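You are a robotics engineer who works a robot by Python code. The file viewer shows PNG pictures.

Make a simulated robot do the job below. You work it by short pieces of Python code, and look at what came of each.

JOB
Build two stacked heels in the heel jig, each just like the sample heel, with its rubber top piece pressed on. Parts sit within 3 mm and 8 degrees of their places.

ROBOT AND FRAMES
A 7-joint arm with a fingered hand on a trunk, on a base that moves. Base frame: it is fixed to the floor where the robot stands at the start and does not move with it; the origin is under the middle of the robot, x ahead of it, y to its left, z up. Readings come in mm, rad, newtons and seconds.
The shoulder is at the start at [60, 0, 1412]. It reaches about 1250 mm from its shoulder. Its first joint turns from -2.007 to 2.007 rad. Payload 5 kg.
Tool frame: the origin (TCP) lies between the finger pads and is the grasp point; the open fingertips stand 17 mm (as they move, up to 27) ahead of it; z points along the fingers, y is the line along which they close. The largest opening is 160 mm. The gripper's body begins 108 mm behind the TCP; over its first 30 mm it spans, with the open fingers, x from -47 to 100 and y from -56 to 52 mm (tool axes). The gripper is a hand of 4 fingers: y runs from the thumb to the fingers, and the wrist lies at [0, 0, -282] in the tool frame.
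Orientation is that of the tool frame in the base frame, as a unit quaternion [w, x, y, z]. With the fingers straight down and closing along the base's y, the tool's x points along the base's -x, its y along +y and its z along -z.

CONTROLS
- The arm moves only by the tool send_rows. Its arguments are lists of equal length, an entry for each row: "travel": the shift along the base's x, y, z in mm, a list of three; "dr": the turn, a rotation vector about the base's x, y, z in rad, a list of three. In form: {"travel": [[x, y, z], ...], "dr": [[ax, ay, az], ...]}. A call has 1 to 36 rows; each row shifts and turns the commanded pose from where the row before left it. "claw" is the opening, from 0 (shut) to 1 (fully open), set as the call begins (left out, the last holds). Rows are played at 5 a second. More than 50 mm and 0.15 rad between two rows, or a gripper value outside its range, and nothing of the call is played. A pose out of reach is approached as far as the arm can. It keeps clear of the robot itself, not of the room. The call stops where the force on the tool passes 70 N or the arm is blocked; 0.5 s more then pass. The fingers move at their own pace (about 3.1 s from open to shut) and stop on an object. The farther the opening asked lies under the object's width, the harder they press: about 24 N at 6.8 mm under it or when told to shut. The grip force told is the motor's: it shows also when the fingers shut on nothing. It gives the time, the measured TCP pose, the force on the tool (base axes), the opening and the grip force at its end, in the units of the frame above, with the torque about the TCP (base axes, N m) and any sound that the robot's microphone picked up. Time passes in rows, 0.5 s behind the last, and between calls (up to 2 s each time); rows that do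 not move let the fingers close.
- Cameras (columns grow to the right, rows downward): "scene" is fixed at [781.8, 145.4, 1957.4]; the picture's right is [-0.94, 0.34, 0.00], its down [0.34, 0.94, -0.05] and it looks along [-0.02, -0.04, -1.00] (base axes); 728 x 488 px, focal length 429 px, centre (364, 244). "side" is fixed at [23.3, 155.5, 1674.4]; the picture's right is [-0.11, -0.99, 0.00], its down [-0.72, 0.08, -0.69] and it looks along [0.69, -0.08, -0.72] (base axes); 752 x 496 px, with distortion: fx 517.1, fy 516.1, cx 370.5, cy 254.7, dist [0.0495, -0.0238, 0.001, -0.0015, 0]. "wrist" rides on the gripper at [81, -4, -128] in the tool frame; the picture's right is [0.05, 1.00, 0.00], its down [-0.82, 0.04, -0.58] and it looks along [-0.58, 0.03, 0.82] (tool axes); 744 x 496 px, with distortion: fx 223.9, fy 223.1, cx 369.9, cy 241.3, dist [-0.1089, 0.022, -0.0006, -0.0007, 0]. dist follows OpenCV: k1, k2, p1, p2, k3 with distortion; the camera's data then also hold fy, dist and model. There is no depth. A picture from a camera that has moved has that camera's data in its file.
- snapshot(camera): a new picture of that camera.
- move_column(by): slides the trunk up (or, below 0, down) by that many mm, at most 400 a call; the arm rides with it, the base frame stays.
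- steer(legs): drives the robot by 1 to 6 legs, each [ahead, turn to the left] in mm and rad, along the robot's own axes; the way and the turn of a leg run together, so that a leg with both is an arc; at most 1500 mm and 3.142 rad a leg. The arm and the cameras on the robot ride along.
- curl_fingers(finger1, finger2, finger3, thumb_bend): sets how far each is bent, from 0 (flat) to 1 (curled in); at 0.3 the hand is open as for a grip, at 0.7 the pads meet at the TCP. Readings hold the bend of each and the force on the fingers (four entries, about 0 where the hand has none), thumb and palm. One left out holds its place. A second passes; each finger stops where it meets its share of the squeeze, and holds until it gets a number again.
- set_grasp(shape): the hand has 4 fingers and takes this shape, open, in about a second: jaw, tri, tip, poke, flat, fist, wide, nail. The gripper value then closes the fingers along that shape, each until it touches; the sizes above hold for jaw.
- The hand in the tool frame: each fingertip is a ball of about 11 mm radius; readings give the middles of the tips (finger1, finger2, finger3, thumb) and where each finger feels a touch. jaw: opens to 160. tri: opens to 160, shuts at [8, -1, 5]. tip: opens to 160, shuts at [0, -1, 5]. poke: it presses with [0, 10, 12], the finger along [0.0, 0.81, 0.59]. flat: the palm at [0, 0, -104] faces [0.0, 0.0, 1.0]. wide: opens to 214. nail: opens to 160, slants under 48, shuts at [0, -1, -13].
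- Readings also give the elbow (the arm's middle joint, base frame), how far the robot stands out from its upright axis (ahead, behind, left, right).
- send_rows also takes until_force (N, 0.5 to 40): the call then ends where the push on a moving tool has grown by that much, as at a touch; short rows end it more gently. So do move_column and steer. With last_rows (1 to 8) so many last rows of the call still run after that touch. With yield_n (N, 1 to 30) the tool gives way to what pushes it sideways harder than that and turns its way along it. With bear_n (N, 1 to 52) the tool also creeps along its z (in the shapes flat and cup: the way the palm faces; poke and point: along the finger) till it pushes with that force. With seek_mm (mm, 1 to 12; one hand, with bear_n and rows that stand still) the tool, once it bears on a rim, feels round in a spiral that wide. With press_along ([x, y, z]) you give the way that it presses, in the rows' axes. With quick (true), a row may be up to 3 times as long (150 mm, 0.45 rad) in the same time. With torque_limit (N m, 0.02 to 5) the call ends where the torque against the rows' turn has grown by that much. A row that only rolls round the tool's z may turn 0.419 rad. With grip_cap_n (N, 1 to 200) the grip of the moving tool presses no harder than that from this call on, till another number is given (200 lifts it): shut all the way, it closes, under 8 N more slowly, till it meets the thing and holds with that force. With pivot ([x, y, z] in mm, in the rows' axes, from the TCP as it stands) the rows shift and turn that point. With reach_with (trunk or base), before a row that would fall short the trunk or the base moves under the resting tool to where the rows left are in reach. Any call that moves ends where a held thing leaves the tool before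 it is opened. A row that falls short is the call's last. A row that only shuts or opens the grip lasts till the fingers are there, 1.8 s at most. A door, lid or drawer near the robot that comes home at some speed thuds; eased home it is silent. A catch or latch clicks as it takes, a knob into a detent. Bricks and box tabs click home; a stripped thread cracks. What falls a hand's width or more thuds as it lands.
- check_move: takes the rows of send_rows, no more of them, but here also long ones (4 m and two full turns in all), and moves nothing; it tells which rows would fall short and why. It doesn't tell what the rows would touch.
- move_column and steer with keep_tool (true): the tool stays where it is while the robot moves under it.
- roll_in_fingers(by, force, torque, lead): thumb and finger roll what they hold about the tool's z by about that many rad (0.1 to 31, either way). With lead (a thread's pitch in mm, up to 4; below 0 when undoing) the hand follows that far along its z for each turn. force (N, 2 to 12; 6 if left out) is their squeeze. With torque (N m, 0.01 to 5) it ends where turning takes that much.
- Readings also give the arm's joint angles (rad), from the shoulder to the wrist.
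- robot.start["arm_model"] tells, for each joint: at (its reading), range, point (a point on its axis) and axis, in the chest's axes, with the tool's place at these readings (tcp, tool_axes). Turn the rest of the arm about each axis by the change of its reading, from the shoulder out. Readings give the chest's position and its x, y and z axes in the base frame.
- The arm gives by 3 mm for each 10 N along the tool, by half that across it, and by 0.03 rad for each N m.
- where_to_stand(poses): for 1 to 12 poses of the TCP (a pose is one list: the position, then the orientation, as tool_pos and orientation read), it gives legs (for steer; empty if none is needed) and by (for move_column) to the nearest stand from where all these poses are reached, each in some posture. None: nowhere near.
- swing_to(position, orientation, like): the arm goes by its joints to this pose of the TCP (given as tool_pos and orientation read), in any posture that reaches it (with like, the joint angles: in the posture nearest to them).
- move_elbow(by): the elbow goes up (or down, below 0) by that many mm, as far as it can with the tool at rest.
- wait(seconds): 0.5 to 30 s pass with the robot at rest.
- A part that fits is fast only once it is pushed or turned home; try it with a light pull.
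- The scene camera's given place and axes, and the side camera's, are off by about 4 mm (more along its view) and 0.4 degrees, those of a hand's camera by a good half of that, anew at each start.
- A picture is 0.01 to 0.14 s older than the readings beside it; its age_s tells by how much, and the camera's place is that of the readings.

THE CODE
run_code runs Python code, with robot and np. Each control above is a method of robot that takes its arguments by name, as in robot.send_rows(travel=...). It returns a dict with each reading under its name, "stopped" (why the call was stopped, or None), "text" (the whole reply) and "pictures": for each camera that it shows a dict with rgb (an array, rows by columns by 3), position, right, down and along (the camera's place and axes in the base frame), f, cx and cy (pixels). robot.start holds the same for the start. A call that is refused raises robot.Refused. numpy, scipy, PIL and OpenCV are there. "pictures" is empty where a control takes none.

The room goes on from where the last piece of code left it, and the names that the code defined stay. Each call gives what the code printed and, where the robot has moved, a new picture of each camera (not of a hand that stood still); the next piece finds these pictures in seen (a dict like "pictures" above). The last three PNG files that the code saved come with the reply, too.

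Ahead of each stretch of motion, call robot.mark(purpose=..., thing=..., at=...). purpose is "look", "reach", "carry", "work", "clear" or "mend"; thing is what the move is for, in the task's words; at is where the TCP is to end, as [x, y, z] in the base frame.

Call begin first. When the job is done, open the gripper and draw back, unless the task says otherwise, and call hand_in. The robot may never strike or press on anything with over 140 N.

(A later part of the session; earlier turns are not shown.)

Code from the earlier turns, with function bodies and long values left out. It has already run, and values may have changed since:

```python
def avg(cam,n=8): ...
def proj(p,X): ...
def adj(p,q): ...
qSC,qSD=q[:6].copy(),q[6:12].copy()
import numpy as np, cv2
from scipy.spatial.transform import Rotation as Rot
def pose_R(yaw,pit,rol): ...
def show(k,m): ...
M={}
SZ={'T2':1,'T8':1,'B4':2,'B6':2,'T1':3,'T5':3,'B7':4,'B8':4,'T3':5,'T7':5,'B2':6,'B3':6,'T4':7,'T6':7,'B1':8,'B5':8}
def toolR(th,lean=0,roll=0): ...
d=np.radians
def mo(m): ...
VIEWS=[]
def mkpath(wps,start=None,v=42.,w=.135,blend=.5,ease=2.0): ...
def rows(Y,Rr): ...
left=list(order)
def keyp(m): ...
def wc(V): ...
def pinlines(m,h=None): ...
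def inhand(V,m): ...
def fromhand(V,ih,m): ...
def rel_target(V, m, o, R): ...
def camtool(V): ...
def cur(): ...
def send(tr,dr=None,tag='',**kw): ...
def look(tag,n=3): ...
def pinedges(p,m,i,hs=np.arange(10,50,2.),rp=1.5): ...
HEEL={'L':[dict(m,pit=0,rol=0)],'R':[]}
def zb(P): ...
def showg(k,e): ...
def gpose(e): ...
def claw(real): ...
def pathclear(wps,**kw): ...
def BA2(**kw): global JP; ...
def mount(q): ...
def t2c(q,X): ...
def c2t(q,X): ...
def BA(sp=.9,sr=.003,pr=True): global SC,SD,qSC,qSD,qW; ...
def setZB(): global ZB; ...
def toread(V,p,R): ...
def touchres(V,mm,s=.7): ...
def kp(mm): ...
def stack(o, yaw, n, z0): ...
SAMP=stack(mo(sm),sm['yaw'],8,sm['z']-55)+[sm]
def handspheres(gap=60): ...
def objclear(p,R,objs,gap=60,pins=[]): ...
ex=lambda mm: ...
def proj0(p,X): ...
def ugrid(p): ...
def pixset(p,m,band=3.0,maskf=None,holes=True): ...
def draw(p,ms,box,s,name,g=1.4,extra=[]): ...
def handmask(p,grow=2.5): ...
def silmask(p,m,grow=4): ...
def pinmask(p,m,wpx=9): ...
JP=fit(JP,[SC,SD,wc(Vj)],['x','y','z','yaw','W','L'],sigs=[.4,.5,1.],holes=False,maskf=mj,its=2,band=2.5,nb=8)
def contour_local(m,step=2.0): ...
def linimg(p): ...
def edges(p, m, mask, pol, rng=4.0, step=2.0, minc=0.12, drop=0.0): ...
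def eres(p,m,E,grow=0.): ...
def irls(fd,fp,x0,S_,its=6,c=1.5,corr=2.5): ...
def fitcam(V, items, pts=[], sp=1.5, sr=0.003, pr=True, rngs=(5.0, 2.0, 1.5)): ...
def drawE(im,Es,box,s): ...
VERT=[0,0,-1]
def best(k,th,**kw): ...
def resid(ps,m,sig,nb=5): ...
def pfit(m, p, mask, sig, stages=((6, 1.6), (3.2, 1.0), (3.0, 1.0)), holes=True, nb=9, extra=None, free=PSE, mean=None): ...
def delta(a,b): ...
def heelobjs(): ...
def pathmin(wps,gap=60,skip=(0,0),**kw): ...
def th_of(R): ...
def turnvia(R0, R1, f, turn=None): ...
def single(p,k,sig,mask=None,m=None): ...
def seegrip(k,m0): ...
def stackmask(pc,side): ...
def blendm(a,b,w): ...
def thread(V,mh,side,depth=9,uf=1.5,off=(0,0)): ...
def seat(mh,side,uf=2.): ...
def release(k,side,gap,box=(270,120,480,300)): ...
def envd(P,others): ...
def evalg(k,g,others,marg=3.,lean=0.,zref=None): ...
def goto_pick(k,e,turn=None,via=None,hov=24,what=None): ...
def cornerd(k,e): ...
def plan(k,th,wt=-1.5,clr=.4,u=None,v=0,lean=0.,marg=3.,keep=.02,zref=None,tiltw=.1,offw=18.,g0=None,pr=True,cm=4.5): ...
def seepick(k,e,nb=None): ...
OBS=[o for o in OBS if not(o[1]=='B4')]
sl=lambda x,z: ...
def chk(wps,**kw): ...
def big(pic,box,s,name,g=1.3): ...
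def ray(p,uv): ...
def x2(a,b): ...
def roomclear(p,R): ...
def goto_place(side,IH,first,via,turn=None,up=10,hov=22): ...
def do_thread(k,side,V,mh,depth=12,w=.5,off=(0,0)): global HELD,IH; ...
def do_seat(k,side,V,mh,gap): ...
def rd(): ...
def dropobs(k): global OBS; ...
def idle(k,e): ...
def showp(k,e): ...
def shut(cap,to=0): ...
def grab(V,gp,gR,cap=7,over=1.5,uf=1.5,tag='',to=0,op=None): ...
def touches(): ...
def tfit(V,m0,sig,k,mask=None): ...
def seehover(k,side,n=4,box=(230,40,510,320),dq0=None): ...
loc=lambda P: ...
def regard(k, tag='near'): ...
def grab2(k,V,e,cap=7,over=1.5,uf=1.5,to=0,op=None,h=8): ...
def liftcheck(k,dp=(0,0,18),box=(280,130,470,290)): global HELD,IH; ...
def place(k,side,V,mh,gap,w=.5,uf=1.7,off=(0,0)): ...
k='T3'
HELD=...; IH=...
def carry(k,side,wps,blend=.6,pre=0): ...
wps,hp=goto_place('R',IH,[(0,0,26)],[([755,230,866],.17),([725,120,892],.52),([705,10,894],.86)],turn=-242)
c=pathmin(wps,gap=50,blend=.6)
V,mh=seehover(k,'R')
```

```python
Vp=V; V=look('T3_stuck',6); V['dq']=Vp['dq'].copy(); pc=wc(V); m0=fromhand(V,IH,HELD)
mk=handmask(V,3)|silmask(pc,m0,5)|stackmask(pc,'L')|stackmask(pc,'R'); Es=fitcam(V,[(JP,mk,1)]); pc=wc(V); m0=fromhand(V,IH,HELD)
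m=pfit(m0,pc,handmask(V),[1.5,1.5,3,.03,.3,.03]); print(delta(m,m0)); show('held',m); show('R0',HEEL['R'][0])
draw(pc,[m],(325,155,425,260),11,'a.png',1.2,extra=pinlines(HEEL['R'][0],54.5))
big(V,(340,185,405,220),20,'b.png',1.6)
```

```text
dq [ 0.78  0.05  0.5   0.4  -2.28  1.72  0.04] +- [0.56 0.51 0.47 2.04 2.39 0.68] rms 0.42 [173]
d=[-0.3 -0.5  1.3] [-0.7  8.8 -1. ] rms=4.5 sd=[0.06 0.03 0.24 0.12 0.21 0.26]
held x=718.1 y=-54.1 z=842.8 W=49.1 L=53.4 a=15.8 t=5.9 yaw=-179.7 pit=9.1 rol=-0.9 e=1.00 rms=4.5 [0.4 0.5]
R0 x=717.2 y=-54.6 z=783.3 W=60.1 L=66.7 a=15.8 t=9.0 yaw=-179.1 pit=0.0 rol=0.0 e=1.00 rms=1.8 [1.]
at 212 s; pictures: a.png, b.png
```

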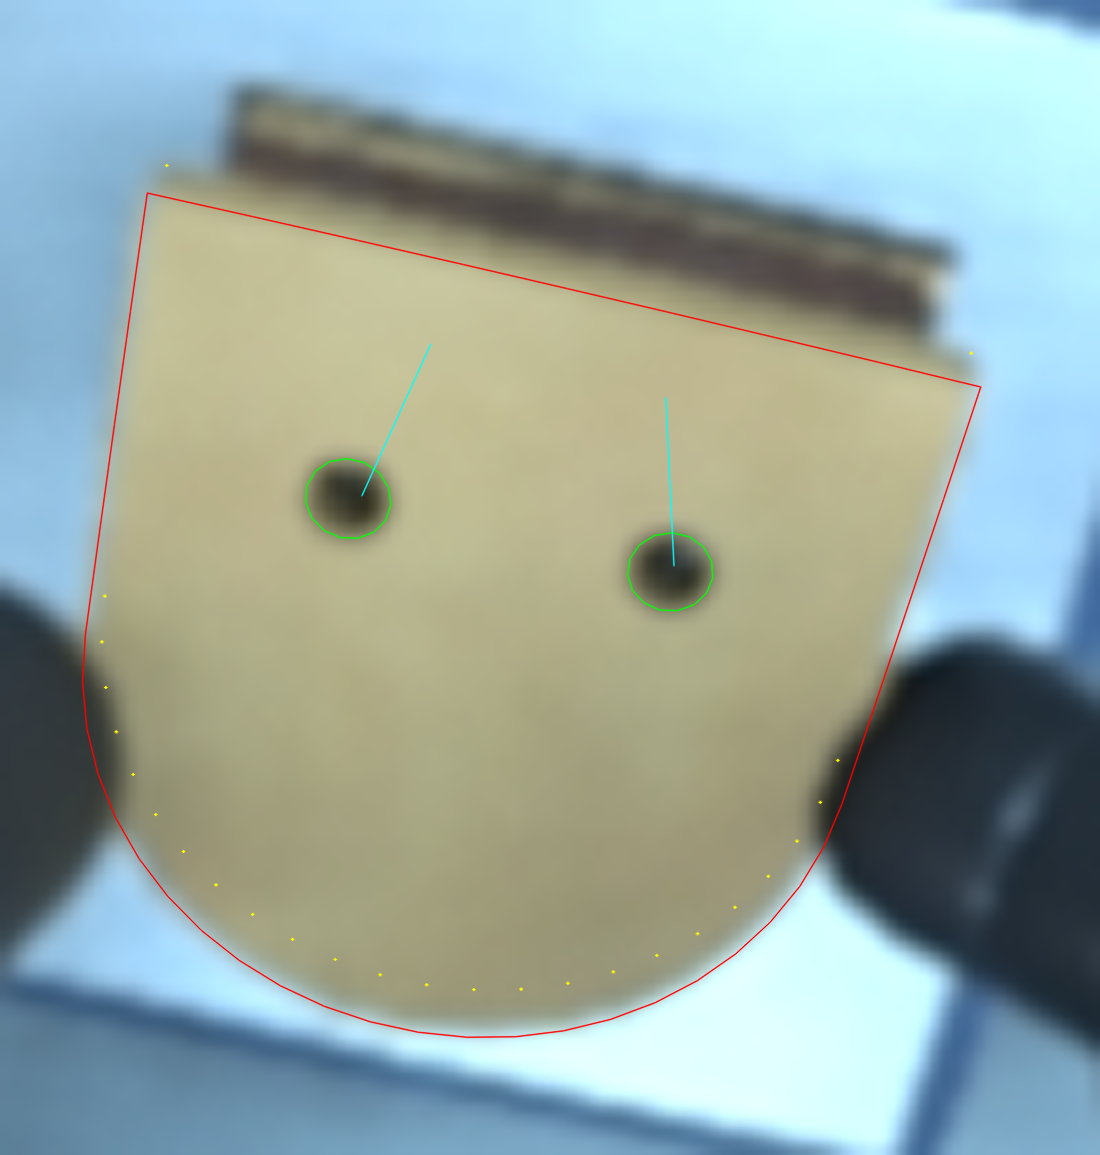

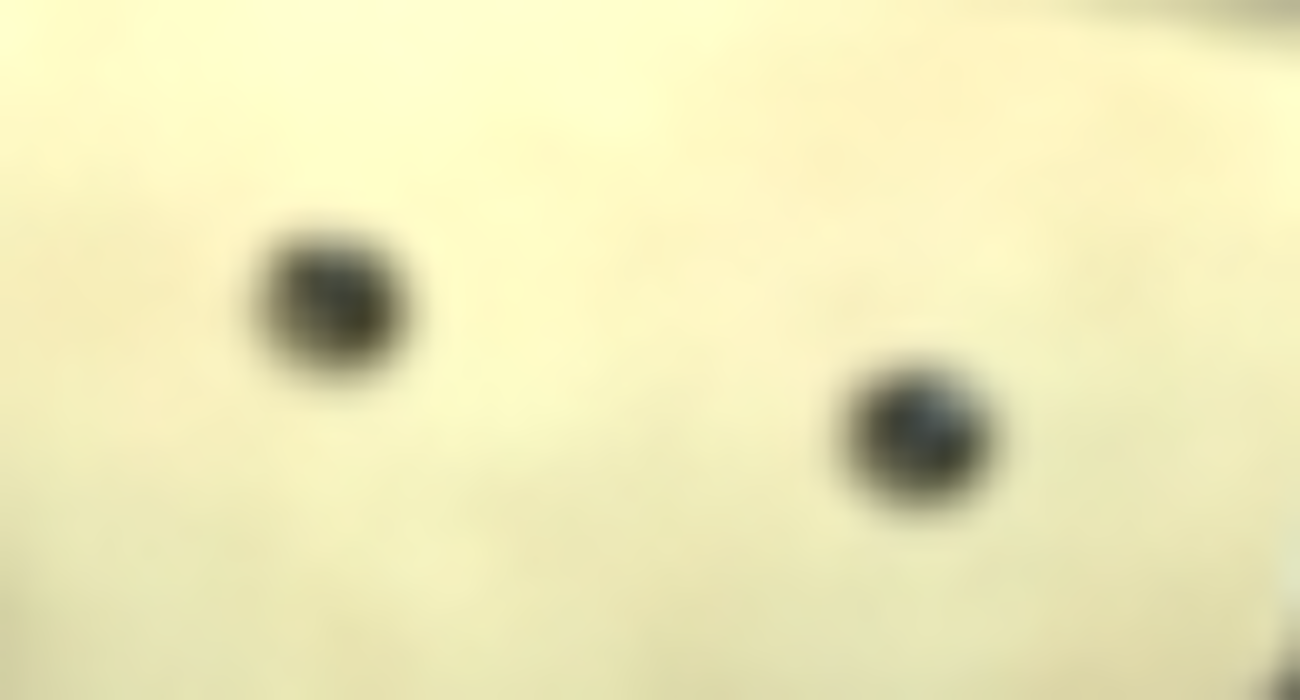

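```python
def align(k,side,V,mh,h=2.,off=(0,0)):
    global IH,HELD
    IH=inhand(V,mh); HELD=mh; hb=HEEL[side][0]; ZT=hb['z']+54.5
    a,Ra=rel_target(V,mh,np.array([hb['x']+off[0],hb['y']+off[1],ZT+mh['t']+h]),pose_R(hb['yaw'],0,0)); p,R=cur(); rv=Rot.from_matrix(Ra@R.T).as_rotvec()
    print('   corr',(a-p).round(1),np.degrees(rv).round(1)); n=max(2,int(np.ceil(max(np.linalg.norm(a-p)/4,np.linalg.norm(rv)/.05))))
    return send([(a-p)/n]*n,[rv/n]*n,tag='align')
def seeheld(k,side,sig=[1,1,1.,.02,.03,.015]):
    dq=VIEWS[-1]['dq'].copy(); V=look(k+'_al',5); V['dq']=dq; pc=wc(V); m0=fromhand(V,IH,HELD)
    mk=handmask(V,3)|silmask(pc,m0,4)|stackmask(pc,'L')|stackmask(pc,'R'); Es=fitcam(V,[(JP,mk,1)]); pc=wc(V); m0=fromhand(V,IH,HELD)
    m=pfit(m0,pc,handmask(V),sig,stages=((4,1.2),(3.,1.)),holes=k in SZ); print(delta(m,m0)); show('held',m)
    c=proj(pc,mo(m))[0].astype(int); draw(pc,[m],(c[0]-70,c[1]-60,c[0]+70,c[1]+60),7,'a.png',1.2,extra=pinlines(HEEL[side][0],54.5)); return V,m
robot.mark(purpose='mend',thing='fifth lift caught on the pin tips',at=[700,-57,819])
send([[0,0,1.5]],tag='ease') if False else None
r=align(k,'R',V,m,h=2.5)
V,mh=seeheld(k,'R',[1,1,1.,.02,.08,.02])
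```

```text
corr [-0.1 -0.6  6.1] [-1.   9.1  0.5]
[align] t=213.2 stop=None pos=[699.5, -55.2, 849.9] dev=[-0.4  1.8 -2.   2.1  5.4 -2.7] F=[0.5, -0.1, -0.2] gap=44.3 grip=7.4 f2=[-0.3 31.2  5.1] th=[ -0.3 -34.4   4.3] ff=[0.0, 5.9, 0.0, 0.0, 5.0, 0.0] q=[0.17 0.65 0.02 2.23 0.26 0.27 1.  ] {'touch': [None, [1.2, 23.4, 7.6], None, [1.4, -25.4, 7.6]]}
dq [ 0.33  0.89 -0.01  0.55 -0.26 -2.44 -0.14] +- [0.56 0.66 0.41 2.56 2.29 0.75] rms 0.37 [181]
d=[ 0.1  0.2 -1.6] [ 0.1 -5.5 -0.6] rms=6.1 sd=[0.09 0.03 0.21 0.15 0.34 0.52]
held x=716.3 y=-52.5 z=843.4 W=49.1 L=53.4 a=15.8 t=5.9 yaw=-179.3 pit=-5.8 rol=-0.6 e=1.00 rms=6.1 [0.4 0.5]
at 213 s; pictures: scene, wrist, side, a.png
```

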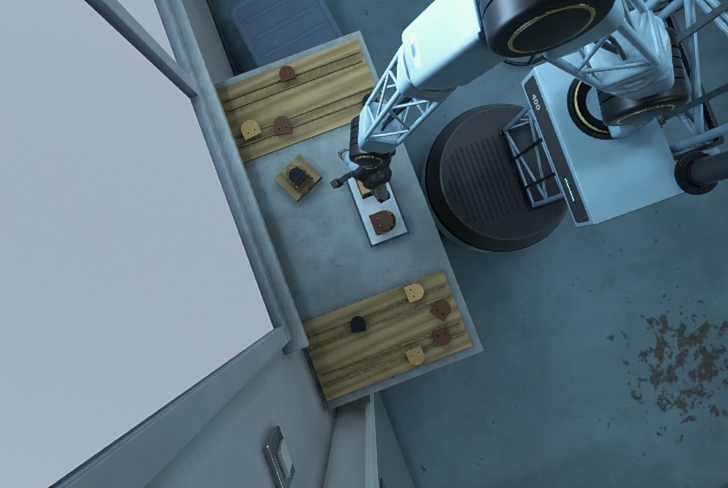

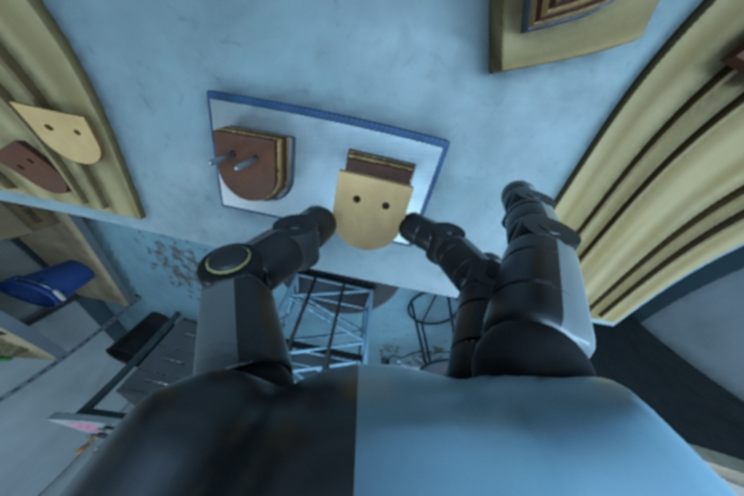

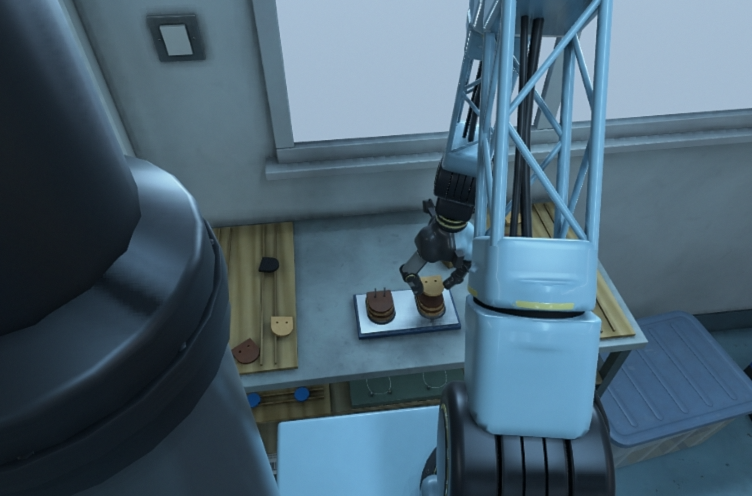

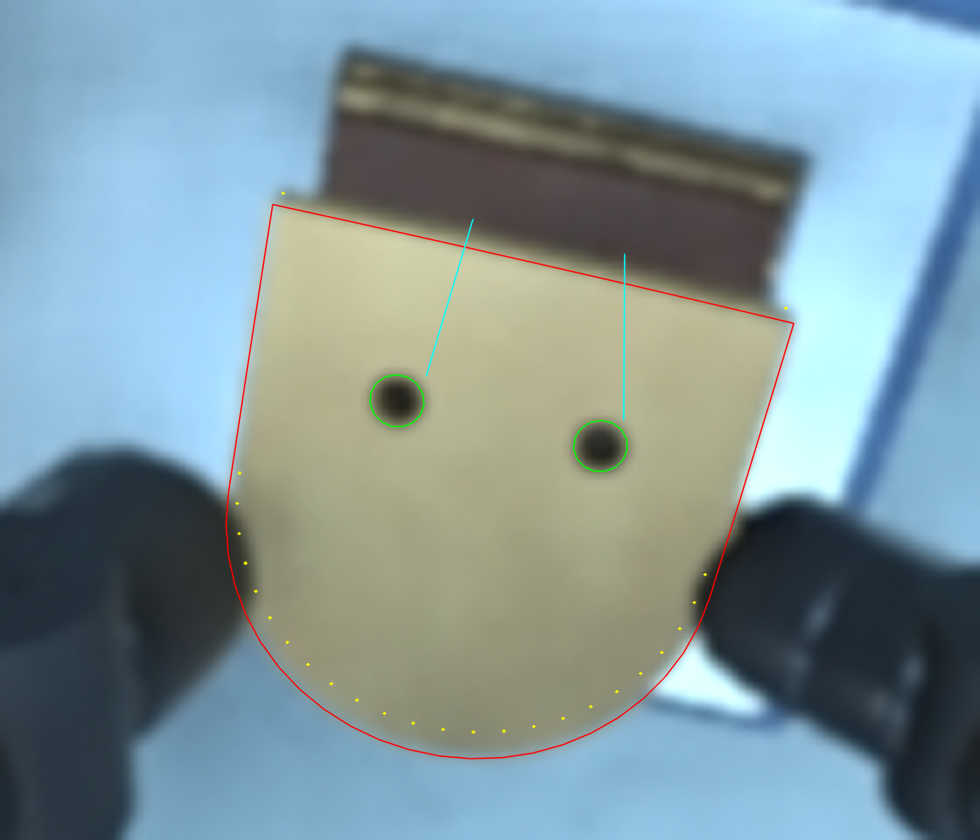

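```python
r=align(k,'R',V,mh,h=1.5)
V,mh=seeheld(k,'R',[1,1,1.,.02,.04,.02])
```

```text
corr [ 0.2 -2.1  0.1] [-0.5 -5.8  0.2]
[align] t=214.3 stop=None pos=[700.8, -59.0, 851.2] dev=[ 1.  -0.8 -0.1  0.7  1.8  1.6] F=[0.5, -1.4, 0.2] gap=44.4 grip=7.2 f2=[-0.3 31.2  5.1] th=[ -0.3 -34.4   4.3] ff=[0.0, 5.5, 0.1, 0.0, 5.1, 0.0] q=[0.26 0.63 0.1  2.29 0.27 0.12 0.95] {'touch': [None, [1.0, 22.5, 7.6], None, [1.5, -25.7, 7.6]]}
dq [ 0.1   0.18  0.48  0.41 -1.01  1.41 -0.08] +- [0.56 0.58 0.43 2.24 2.31 0.71] rms 0.34 [179]
d=[-0.   0.1 -0.5] [-0.3 -0.9  0.9] rms=4.5 sd=[0.07 0.03 0.22 0.13 0.37 0.45]
held x=717.4 y=-55.7 z=845.2 W=49.1 L=53.4 a=15.8 t=5.9 yaw=-179.1 pit=-0.9 rol=0.8 e=1.00 rms=4.5 [0.4 0.5]
at 214 s; pictures: scene, wrist, side, a.png
```

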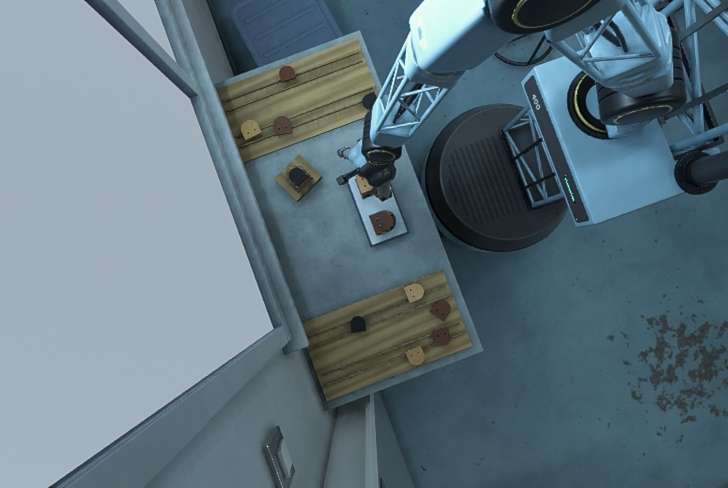

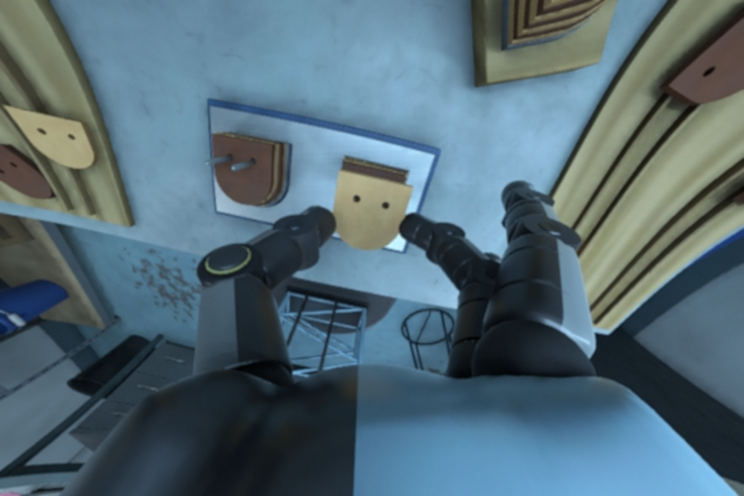

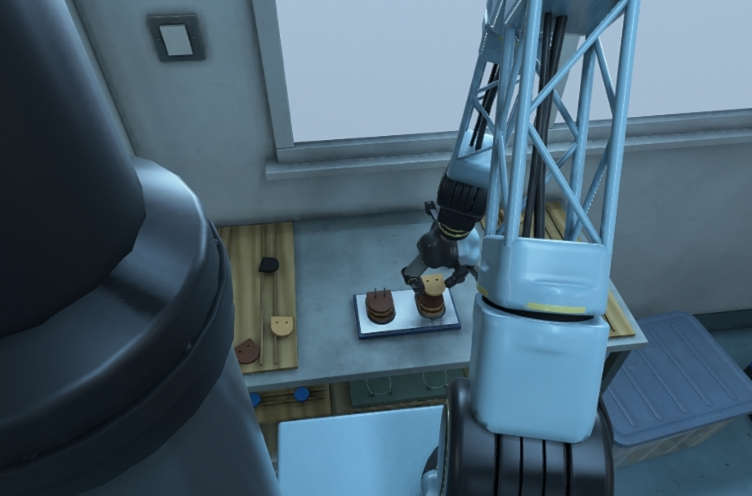

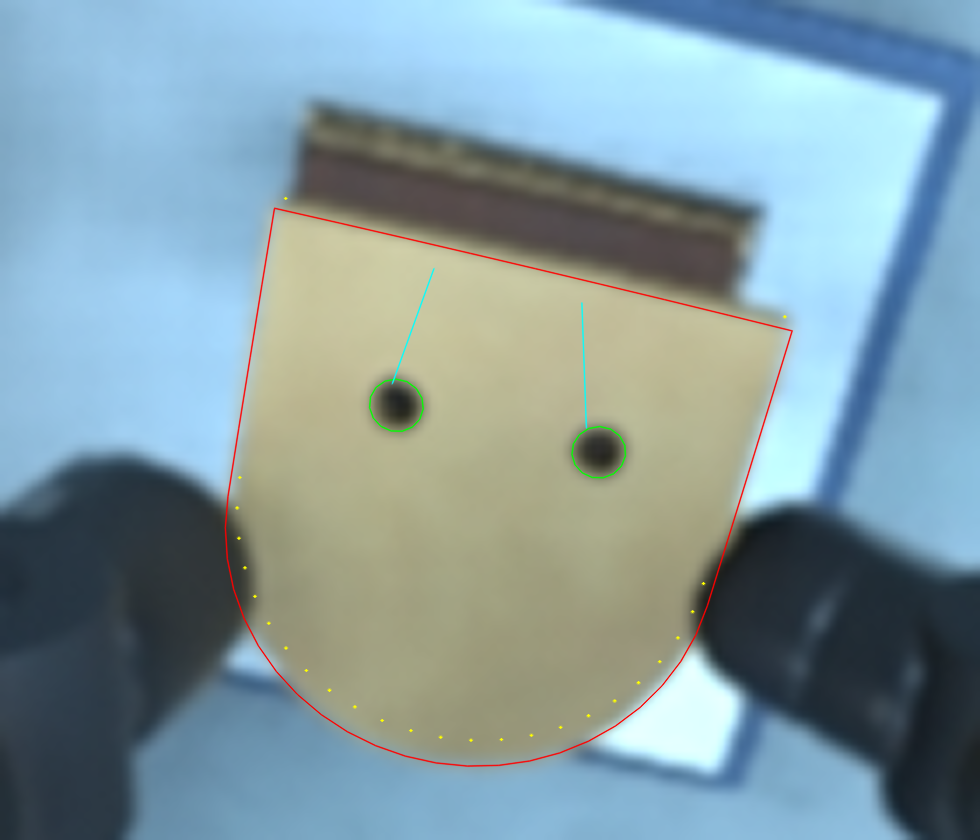

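```python
IH=inhand(V,mh); HELD=mh
robot.mark(purpose='carry',thing='fifth lift (tan) to the right heel',at=[700,-57,819])
r=send([[-.5,.9,-.5],[0,0,-1.],[0,0,-1.5],[0,0,-1.5],[0,0,-2],[0,0,-2]],tag='thread',until_force=1.3)
V,mh=seeheld(k,'R',[1,1,1.,.02,.1,.02])
```

```text
[thread] t=215.9 stop=None pos=[699.8, -58.4, 842.7] dev=[ 0.1 -0.7 -0.2  3.7 -0.6  0.6] F=[0.5, 0.7, 0.6] gap=44.4 grip=6.9 f2=[-0.3 31.2  5.1] th=[ -0.3 -34.4   4.3] ff=[0.0, 5.5, 0.0, 0.0, 5.2, 0.0] q=[0.26 0.65 0.11 2.29 0.28 0.1  0.94] {'touch': [None, [1.0, 23.2, 6.4], None, [1.1, -25.8, 7.4]]}
dq [ 0.16 -0.45  0.62  1.41 -1.31  1.03 -0.02] +- [0.53 0.53 0.42 2.11 2.28 0.69] rms 0.39 [179]
d=[0.1 0.2 0.4] [0.3 1.2 0.5] rms=5.2 sd=[0.06 0.04 0.17 0.13 0.27 0.38]
held x=717.4 y=-55.2 z=837.1 W=49.1 L=53.4 a=15.8 t=5.9 yaw=-178.8 pit=0.3 rol=1.1 e=1.00 rms=5.2 [0.4 0.5]
at 216 s; pictures: scene, wrist, side, a.png
```

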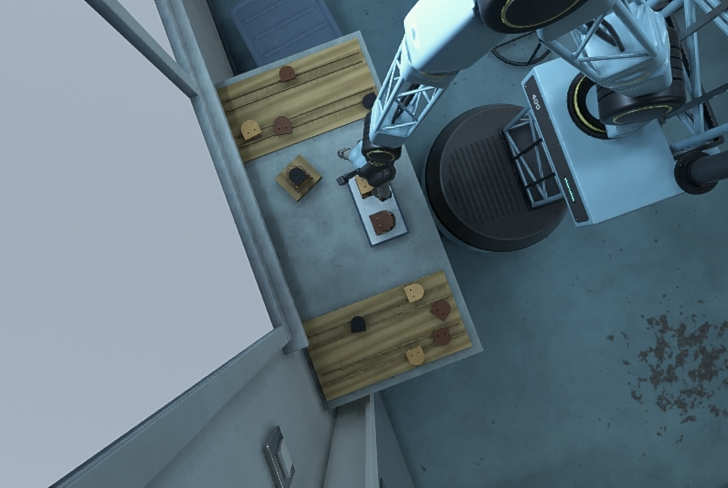

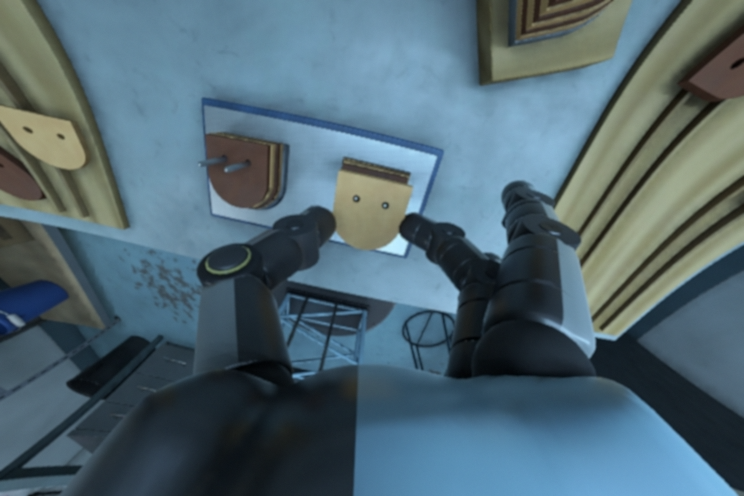

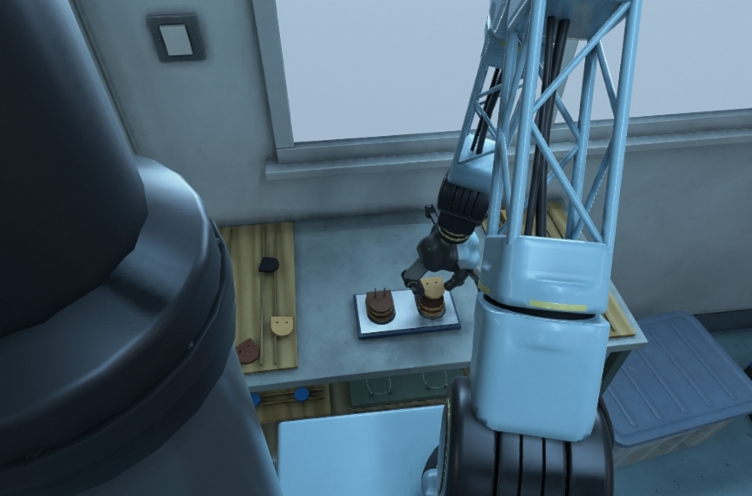

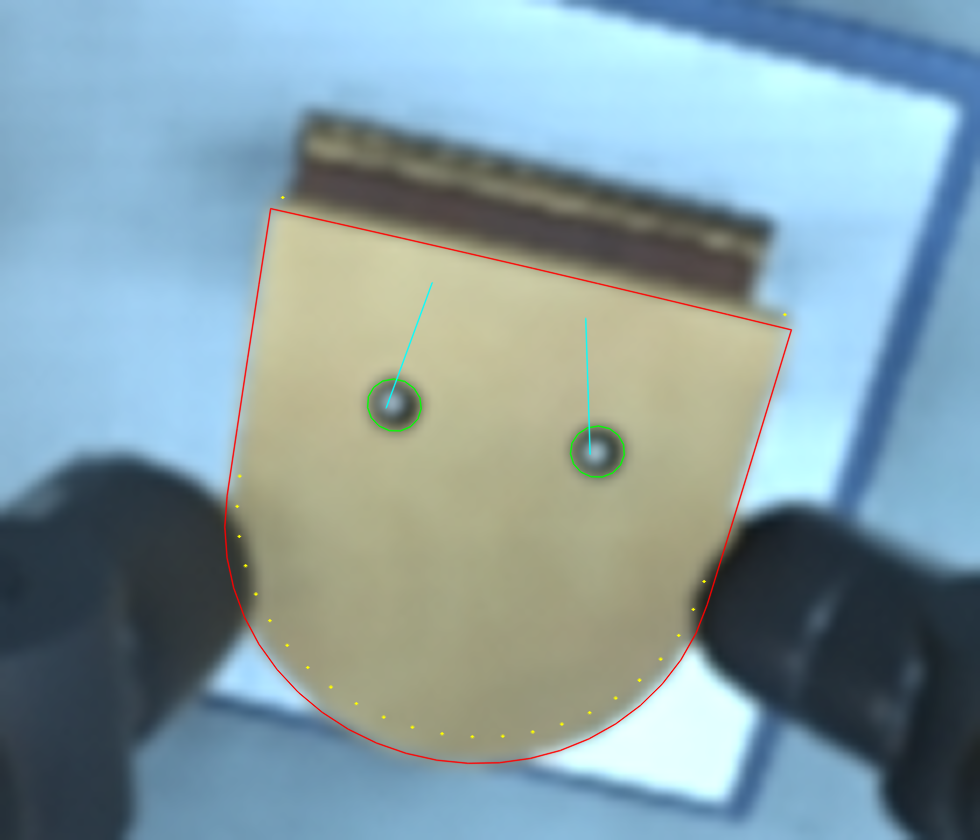

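```python
HEEL['R'][0]['y']=-55.15; HEEL['R'][0]['x']=717.4
IH=inhand(V,mh); HELD=mh
out=do_seat(k,'R',V,mh,62)
```

```text
[seat] t=217.8 stop=stopped in row 7: the force on the tool changed by as much a pos=[697.7, -57.4, 825.1] dev=[-2.3  0.5 -0.   5.7 -0.3  2.2] F=[0.0, -0.9, 3.2] gap=40.6 grip=5.2 f2=[ 0.4 30.4  6.4] th=[  0.3 -33.1   3.9] ff=[0.1, 3.8, 0.0, 0.0, 4.7, 0.1] q=[0.27 0.7  0.12 2.28 0.28 0.06 0.93] {'touch': [None, [0.6, 22.3, 8.3], None, [-0.7, -26.4, 12.0]]}
   5.4 over the seat
NOT RELEASED
at 218 s; pictures: scene, wrist, side
```

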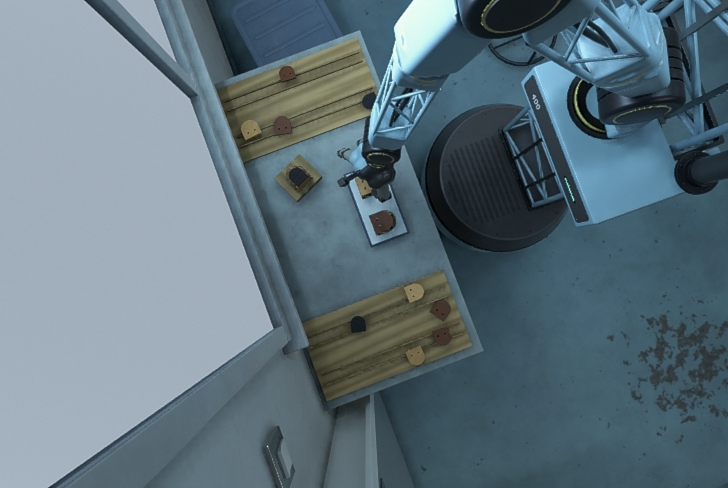

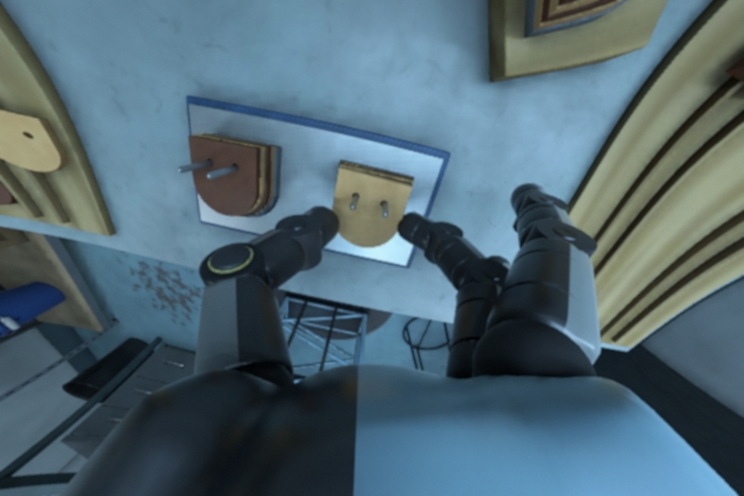

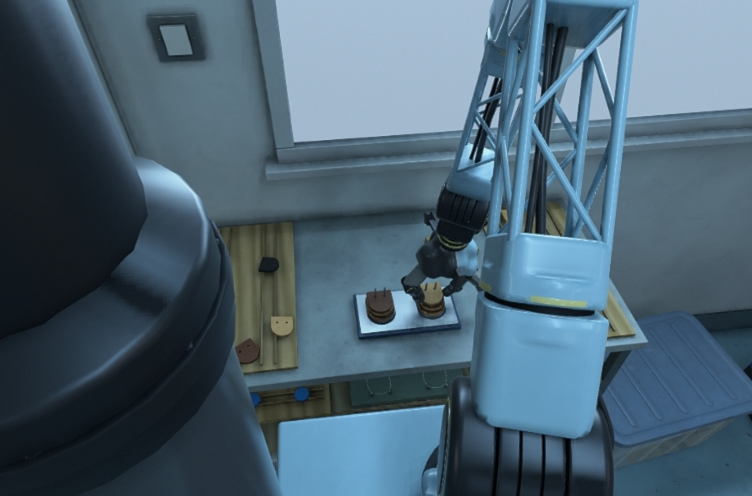

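```python
V,m=release(k,'R',62)
S1=avg('side',6); sd=adj(S1,qSD); draw(sd,HEEL['L'][-1:]+HEEL['R'][-1:],(350,270,470,335),10,'b.png',1.3);
```

```text
[open] t=219.7 stop=None pos=[699.1, -58.4, 822.8] dev=[-0.2 -0.7 -2.3  0.2 -2.5  1.2] F=[0.4, -0.1, -0.4] gap=57.7 grip=0.1 f2=[ 0.4 38.8  6.6] th=[ -0.1 -41.7   4.4] ff=[0.0, 0.0, 0.0, 0.0, 0.1, 0.0] q=[0.27 0.7  0.12 2.28 0.28 0.06 0.93] {'mean force': [0.34, 0.01, 1.49]}
dq [ 0.25 -0.39 -0.59  0.19 -1.79 -0.05  0.03] +- [0.47 0.4  0.38 1.72 2.19 0.63] rms 0.36 [206]
placed d=[ 0.8 -0.2  0.2] [ 0.9 -0.3 -0. ] rms=3.7 sd=[0.08 0.08 0.26 0.14 0.27 0.64]
at 220 s; pictures: scene, wrist, side, a.png, b.png
```

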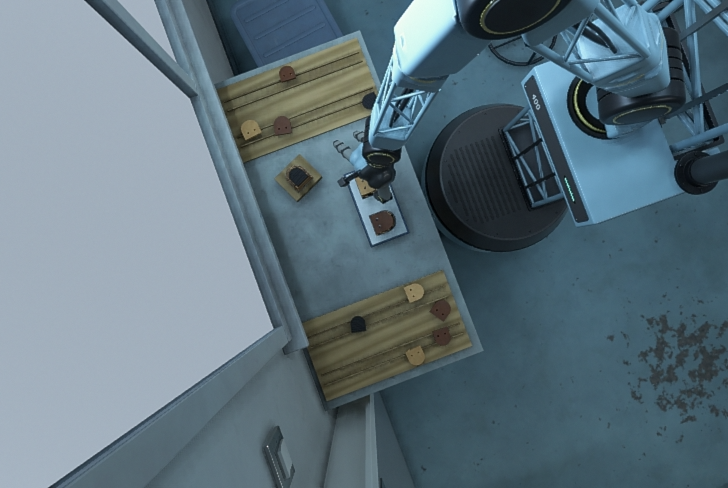

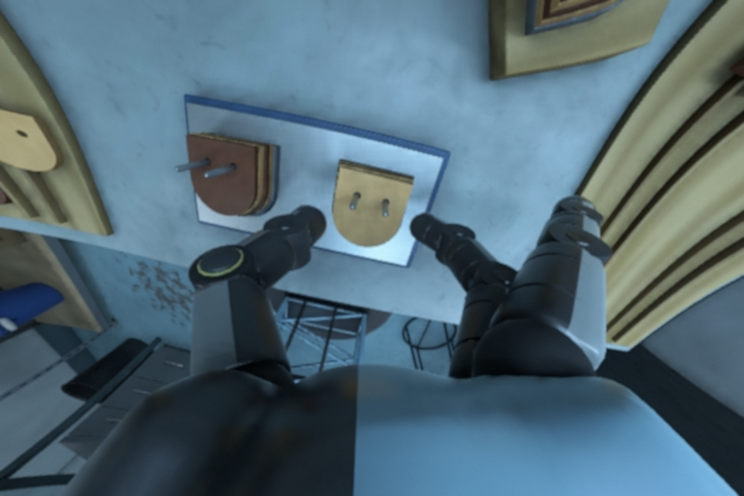

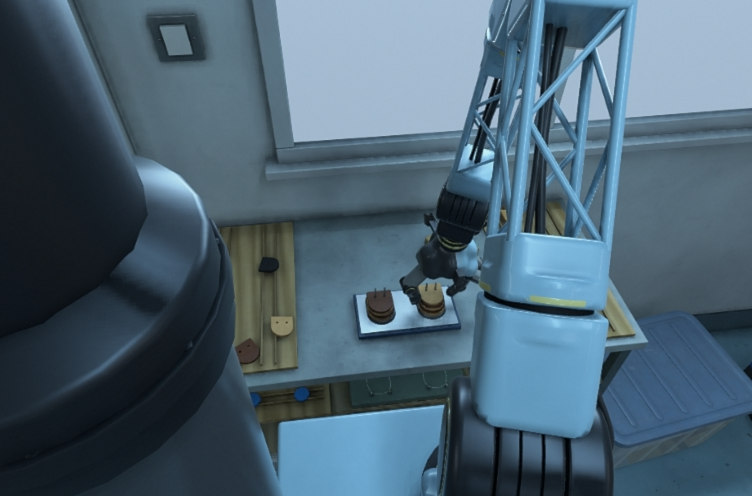

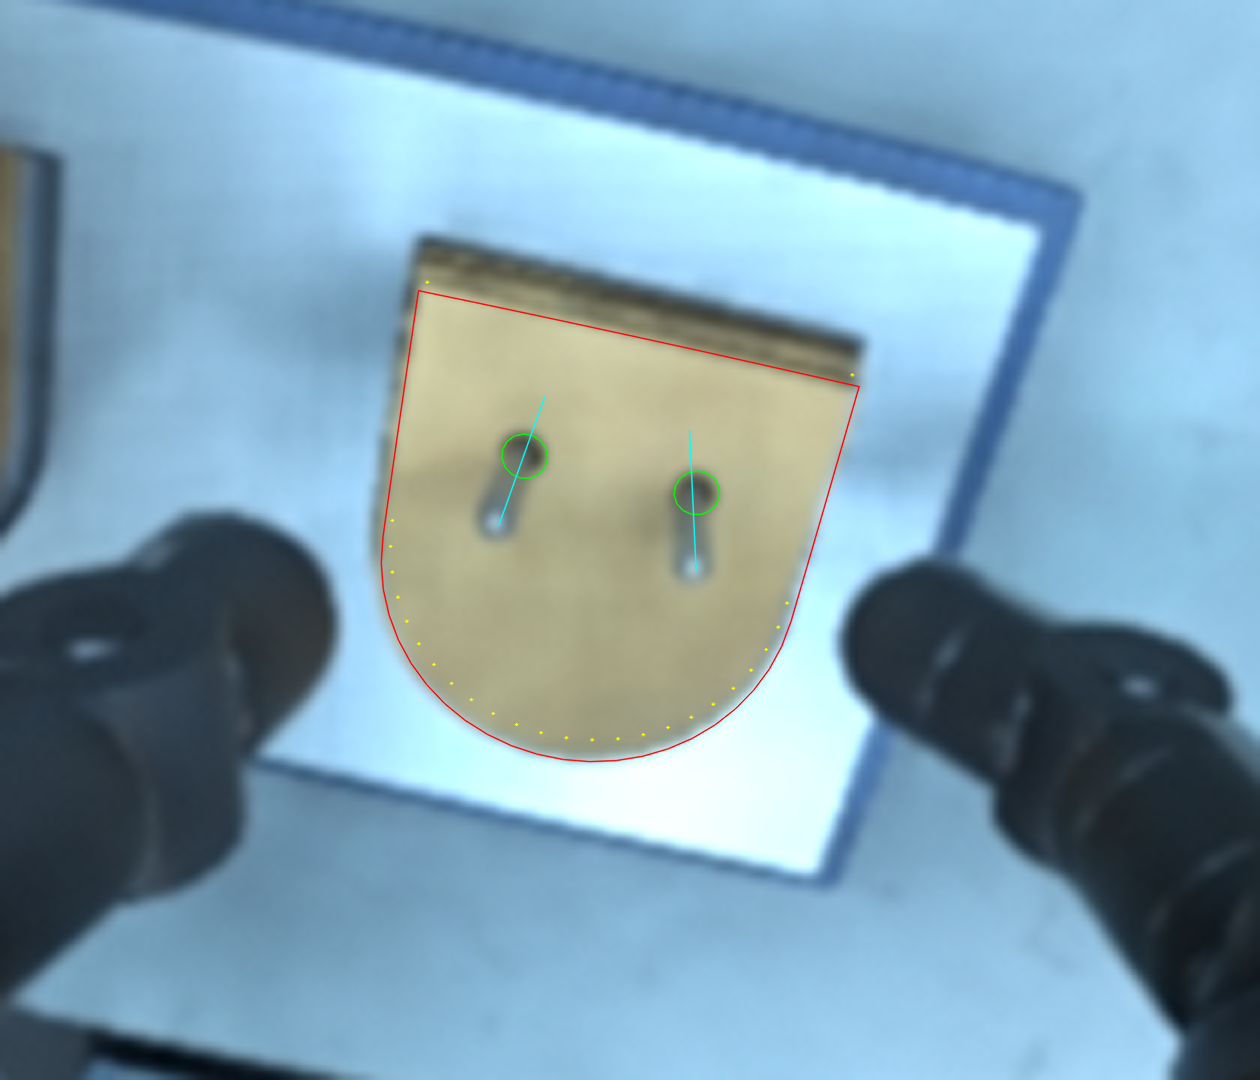

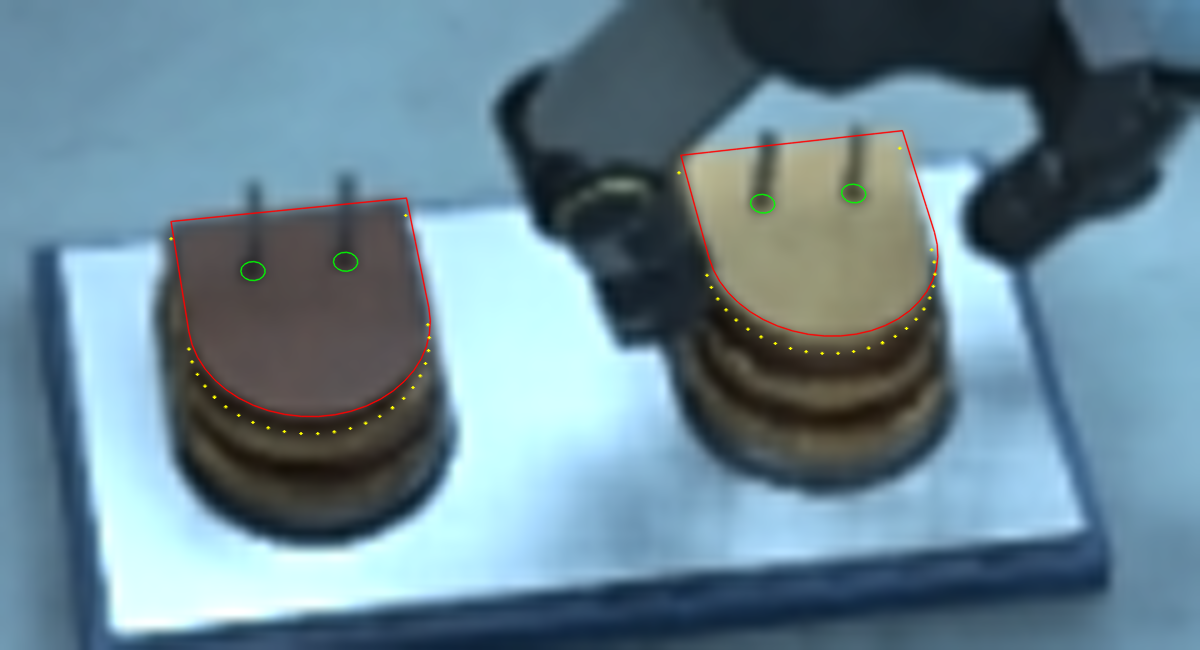

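```python
sc=adj(avg('scene',8),qSC); ref=pfit(M['T7'],sc,np.zeros(sc['rgb'].shape[:2],bool),[3,3,.1,.1,.005,.005],holes=True,stages=((4,1.2),(3.,1.))); print('T7',delta(ref,M['T7']))
m=pfit(dict(M['B3'],x=M['B3']['x']-7,y=M['B3']['y']-2),sc,np.zeros(sc['rgb'].shape[:2],bool),[6,6,.1,.4,.005,.005],stages=((6,1.6),(4,1.2),(3.,1.))); show('B3',m); print(delta(m,M['B3']))
draw(sc,[m,ref,M['B5'],M['RubR']],(220,40,400,160),6,'a.png',1.3)
Vg=[v for v in VIEWS if v['tag']=='B8_grip'][0]; pc=wc(Vg); m2=pfit(m,pc,handmask(Vg),[2,2,.1,.1,.005,.005]); show('B3w',m2); draw(pc,[m2,M['T7']],(10,220,230,330),5,'b.png',1.3);
```

```text
T7 d=[-0.  -0.1  0. ] [-0.2 -0.1  0. ] rms=4.1 sd=[0.22 0.28 0.1  0.92 0.28 0.28]
B3 x=876.3 y=-289.0 z=782.2 W=46.9 L=50.7 a=15.8 t=5.9 yaw=-101.8 pit=0.7 rol=0.2 e=1.00 rms=4.0 [0.4 0.5]
d=[-7.3 -0.7  0. ] [-2.8 -0.   0. ] rms=4.0 sd=[0.19 0.23 0.1  1.05 0.28 0.28]
B3w x=873.2 y=-289.2 z=782.1 W=46.9 L=50.7 a=15.8 t=5.9 yaw=-100.4 pit=0.4 rol=-0.2 e=1.00 rms=3.6 [0.4 0.5]
at 220 s; pictures: a.png, b.png
```

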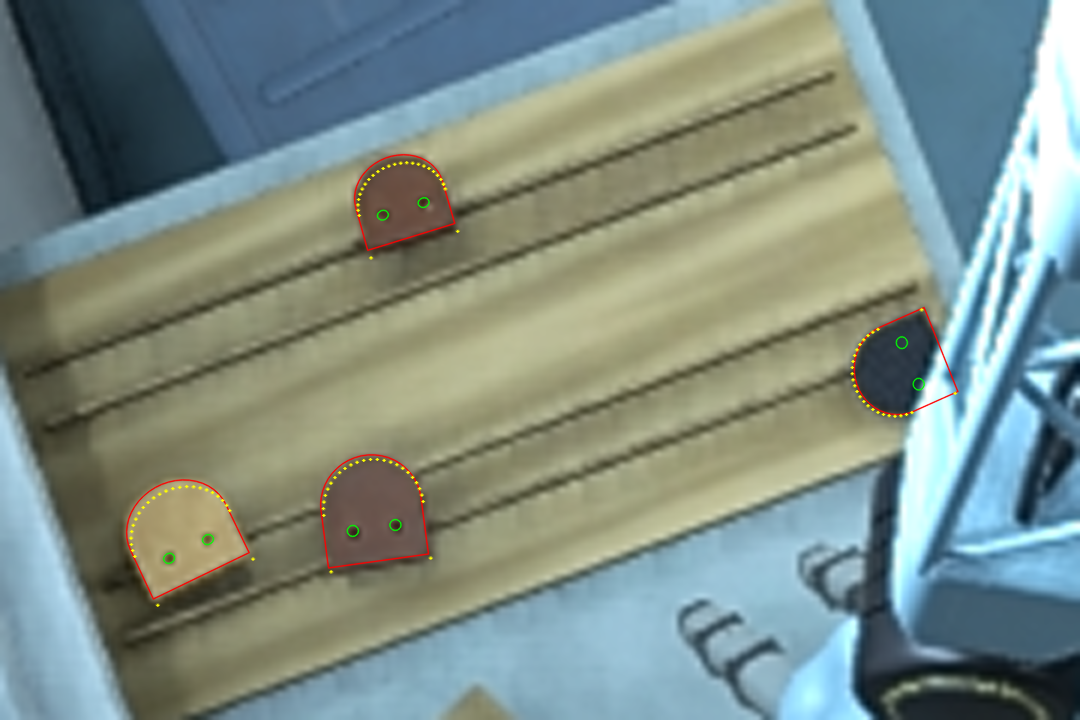

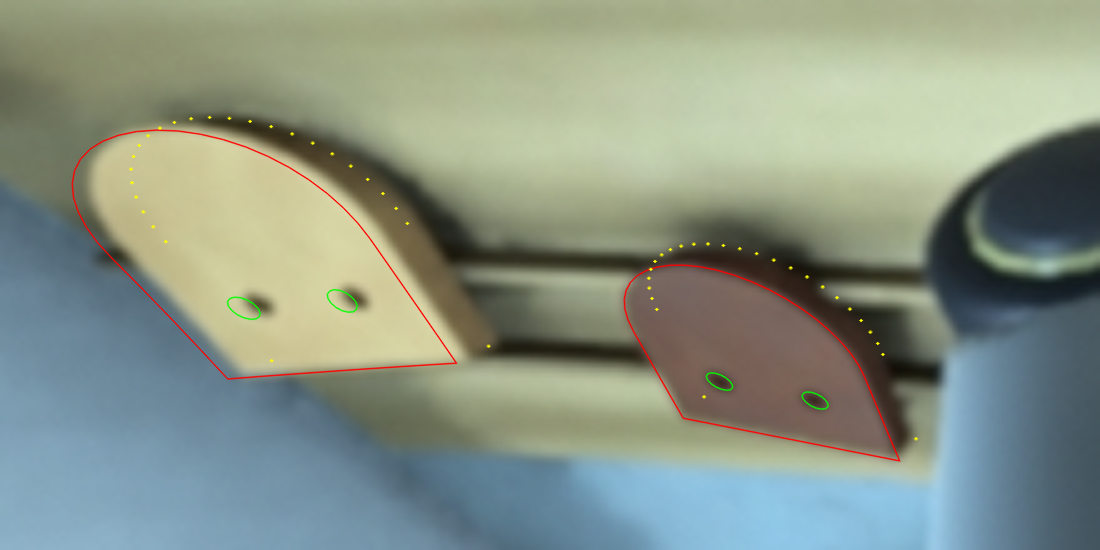

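```python
print(set(o[0] for o in OBS))
M['B3']=m; sig=[o for o in OBS if o[1]=='B3' and o[0]=='scene']; print(len(sig), sig[0][3] if sig else None)
dropobs('B3'); OBS.append(('scene','B3',proj(sc,keyp(m)),sig[0][3] if sig else .25))
k='B3'
for th in (168,-12,78,258):
    e=best(k,th,zref=VERT,cm=3)
    p_,R_=gpose(e); print('     sample',objclear(p_,R_,SAMP,60).round())
```

```text
{'B7', 'T5', 'BaseL', 'drop', 'B4b', 'B6', 'BaseR', 'T2', 'T3', 'BaseR2', 'overjig', 'B8', 'SD', 'B4', 'BaseL_grip', 'SC', 'start', 'start2', 'T8', 'T1', 'T2_up'}
0 None
dropped 8
B3 cost 1.0 th 168 jig 91 uvw [13.   0.9  0.1] dir [180.  -0.] ang [1. 5.] w [-1.1  1.1] off 1 gap 50.6 {'board': 0.0} {'sample': -10}
      idle {'board': 3.5} tcp [ 875.2 -298.2  787.1] z [ 0.    0.01 -1.  ]
     sample -10.0
B3 cost 0.5 th -12 jig -89 uvw [13.6 -0.1  0.2] dir [-0.  1.] ang [0. 0.] w [-0.2  0.2] off 0 gap 50.7 {'board': 0.1} {'sill': 3}
      idle {'B5': 3.7, 'rail': -1.6, 'board': 3.5} tcp [ 874.1 -298.5  787.1] z [-0.   -0.01 -1.  ]
     sample 48.0
B3 cost 2.2 th 73 jig -4 uvw [-5.1  8.   0.1] dir [85.  0.] ang [8. 8.] w [-0.7  0.5] off 13 gap 47.2 {'board': 0.0, 'rail': 0.4} {'wall': 14}
      idle {'T7': -4.7, 'rail': -1.5, 'board': 4.0} tcp [ 877.7 -283.3  787.3] z [ 0.01 -0.   -1.  ]
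     sample 89.0
B3 cost 2.3 th -107 jig 176 uvw [-5.8  3.4  0.4] dir [-95.   1.] ang [8. 8.] w [0.3 0.5] off 13 gap 47.2 {'board': 0.1, 'rail': 0.4} {}
      idle {'rail': -0.3} tcp [ 877.3 -282.9  787.7] z [-0.02  0.01 -1.  ]
     sample 82.0
at 220 s; pictures: none, as the robot has not moved
```

```python
OBS[-1]=('SC',)+OBS[-1][1:3]+([o for o in OBS if o[0]=='SC'][0][3],)
def chain(seq):
    p,R=cur(); th0=th_of(R); tr=[];dr=[]; tags=[]
    for name,q,th,ln in seq:
        R1=toolR(d(th),d(ln)); n=max(2,int(abs(th-th0)/30)+1); q=np.array(q,float)
        Rs=[turnvia(R,R1,(i+1)/n,th-th0) for i in range(n)]
        for i in range(n):
            tr.append(((q-p)/n).tolist()); dr.append(Rot.from_matrix(Rs[i]@(Rs[i-1] if i else R).T).as_rotvec().tolist()); tags.append(name)
        p,R,th0=q,R1,th
    print(list(enumerate(tags,1))); print(robot.check_move(travel=tr,dr=dr)['text'][:330])
chain([('up',[700,-58,870],9,-10),('B3',[874,-298,790],-12,-5),('R',[705,-55,840],-89,-5),('T7',[920,-320,790],-82,0),('L',[700,54,840],-179,-12)])
for ln in(-3,-6): e=plan(k,-12,v=0,zref=VERT,lean=ln); print(roomclear(*gpose(e))['sill'],roomclear(gpose(e)[0]+[0,0,24],gpose(e)[1])['sill'])
```

```text
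[(1, 'up'), (2, 'up'), (3, 'B3'), (4, 'B3'), (5, 'R'), (6, 'R'), (7, 'R'), (8, 'T7'), (9, 'T7'), (10, 'L'), (11, 'L'), (12, 'L'), (13, 'L')]
every row is in reach
fingertips at the last pose, as now bent (base frame): [[666.0, 179.0, 848.0], [701.0, 93.0, 832.0], [725.0, 180.0, 860.0], [702.0, 12.0, 835.0]]
B3 cost 0.7 th -12 jig -89 uvw [10.6  0.1  0.4] dir [0. 1.] ang [0. 2.] w [0.  0.5] off 0 gap 50.6 {'board': 0.0} {'sill': 7}
      idle {'B5': 4.6, 'rail': -2.8, 'board': 2.2} tcp [ 874.6 -298.6  787.4] z [-0.05  0.   -1.  ]
7.172196576456174 0.0
B3 cost 1.0 th -11 jig -88 uvw [11.8  0.6  0.6] dir [1. 1.] ang [1. 4.] w [0.3 0.7] off 0 gap 50.6 {'board': 0.0} {'sill': 13}
      idle {'rail': -4.0, 'board': 0.8} tcp [ 875.3 -298.8  787.6] z [-0.1   0.01 -0.99]
12.792786124540385 0.0
at 220 s; pictures: scene, wrist, side
```

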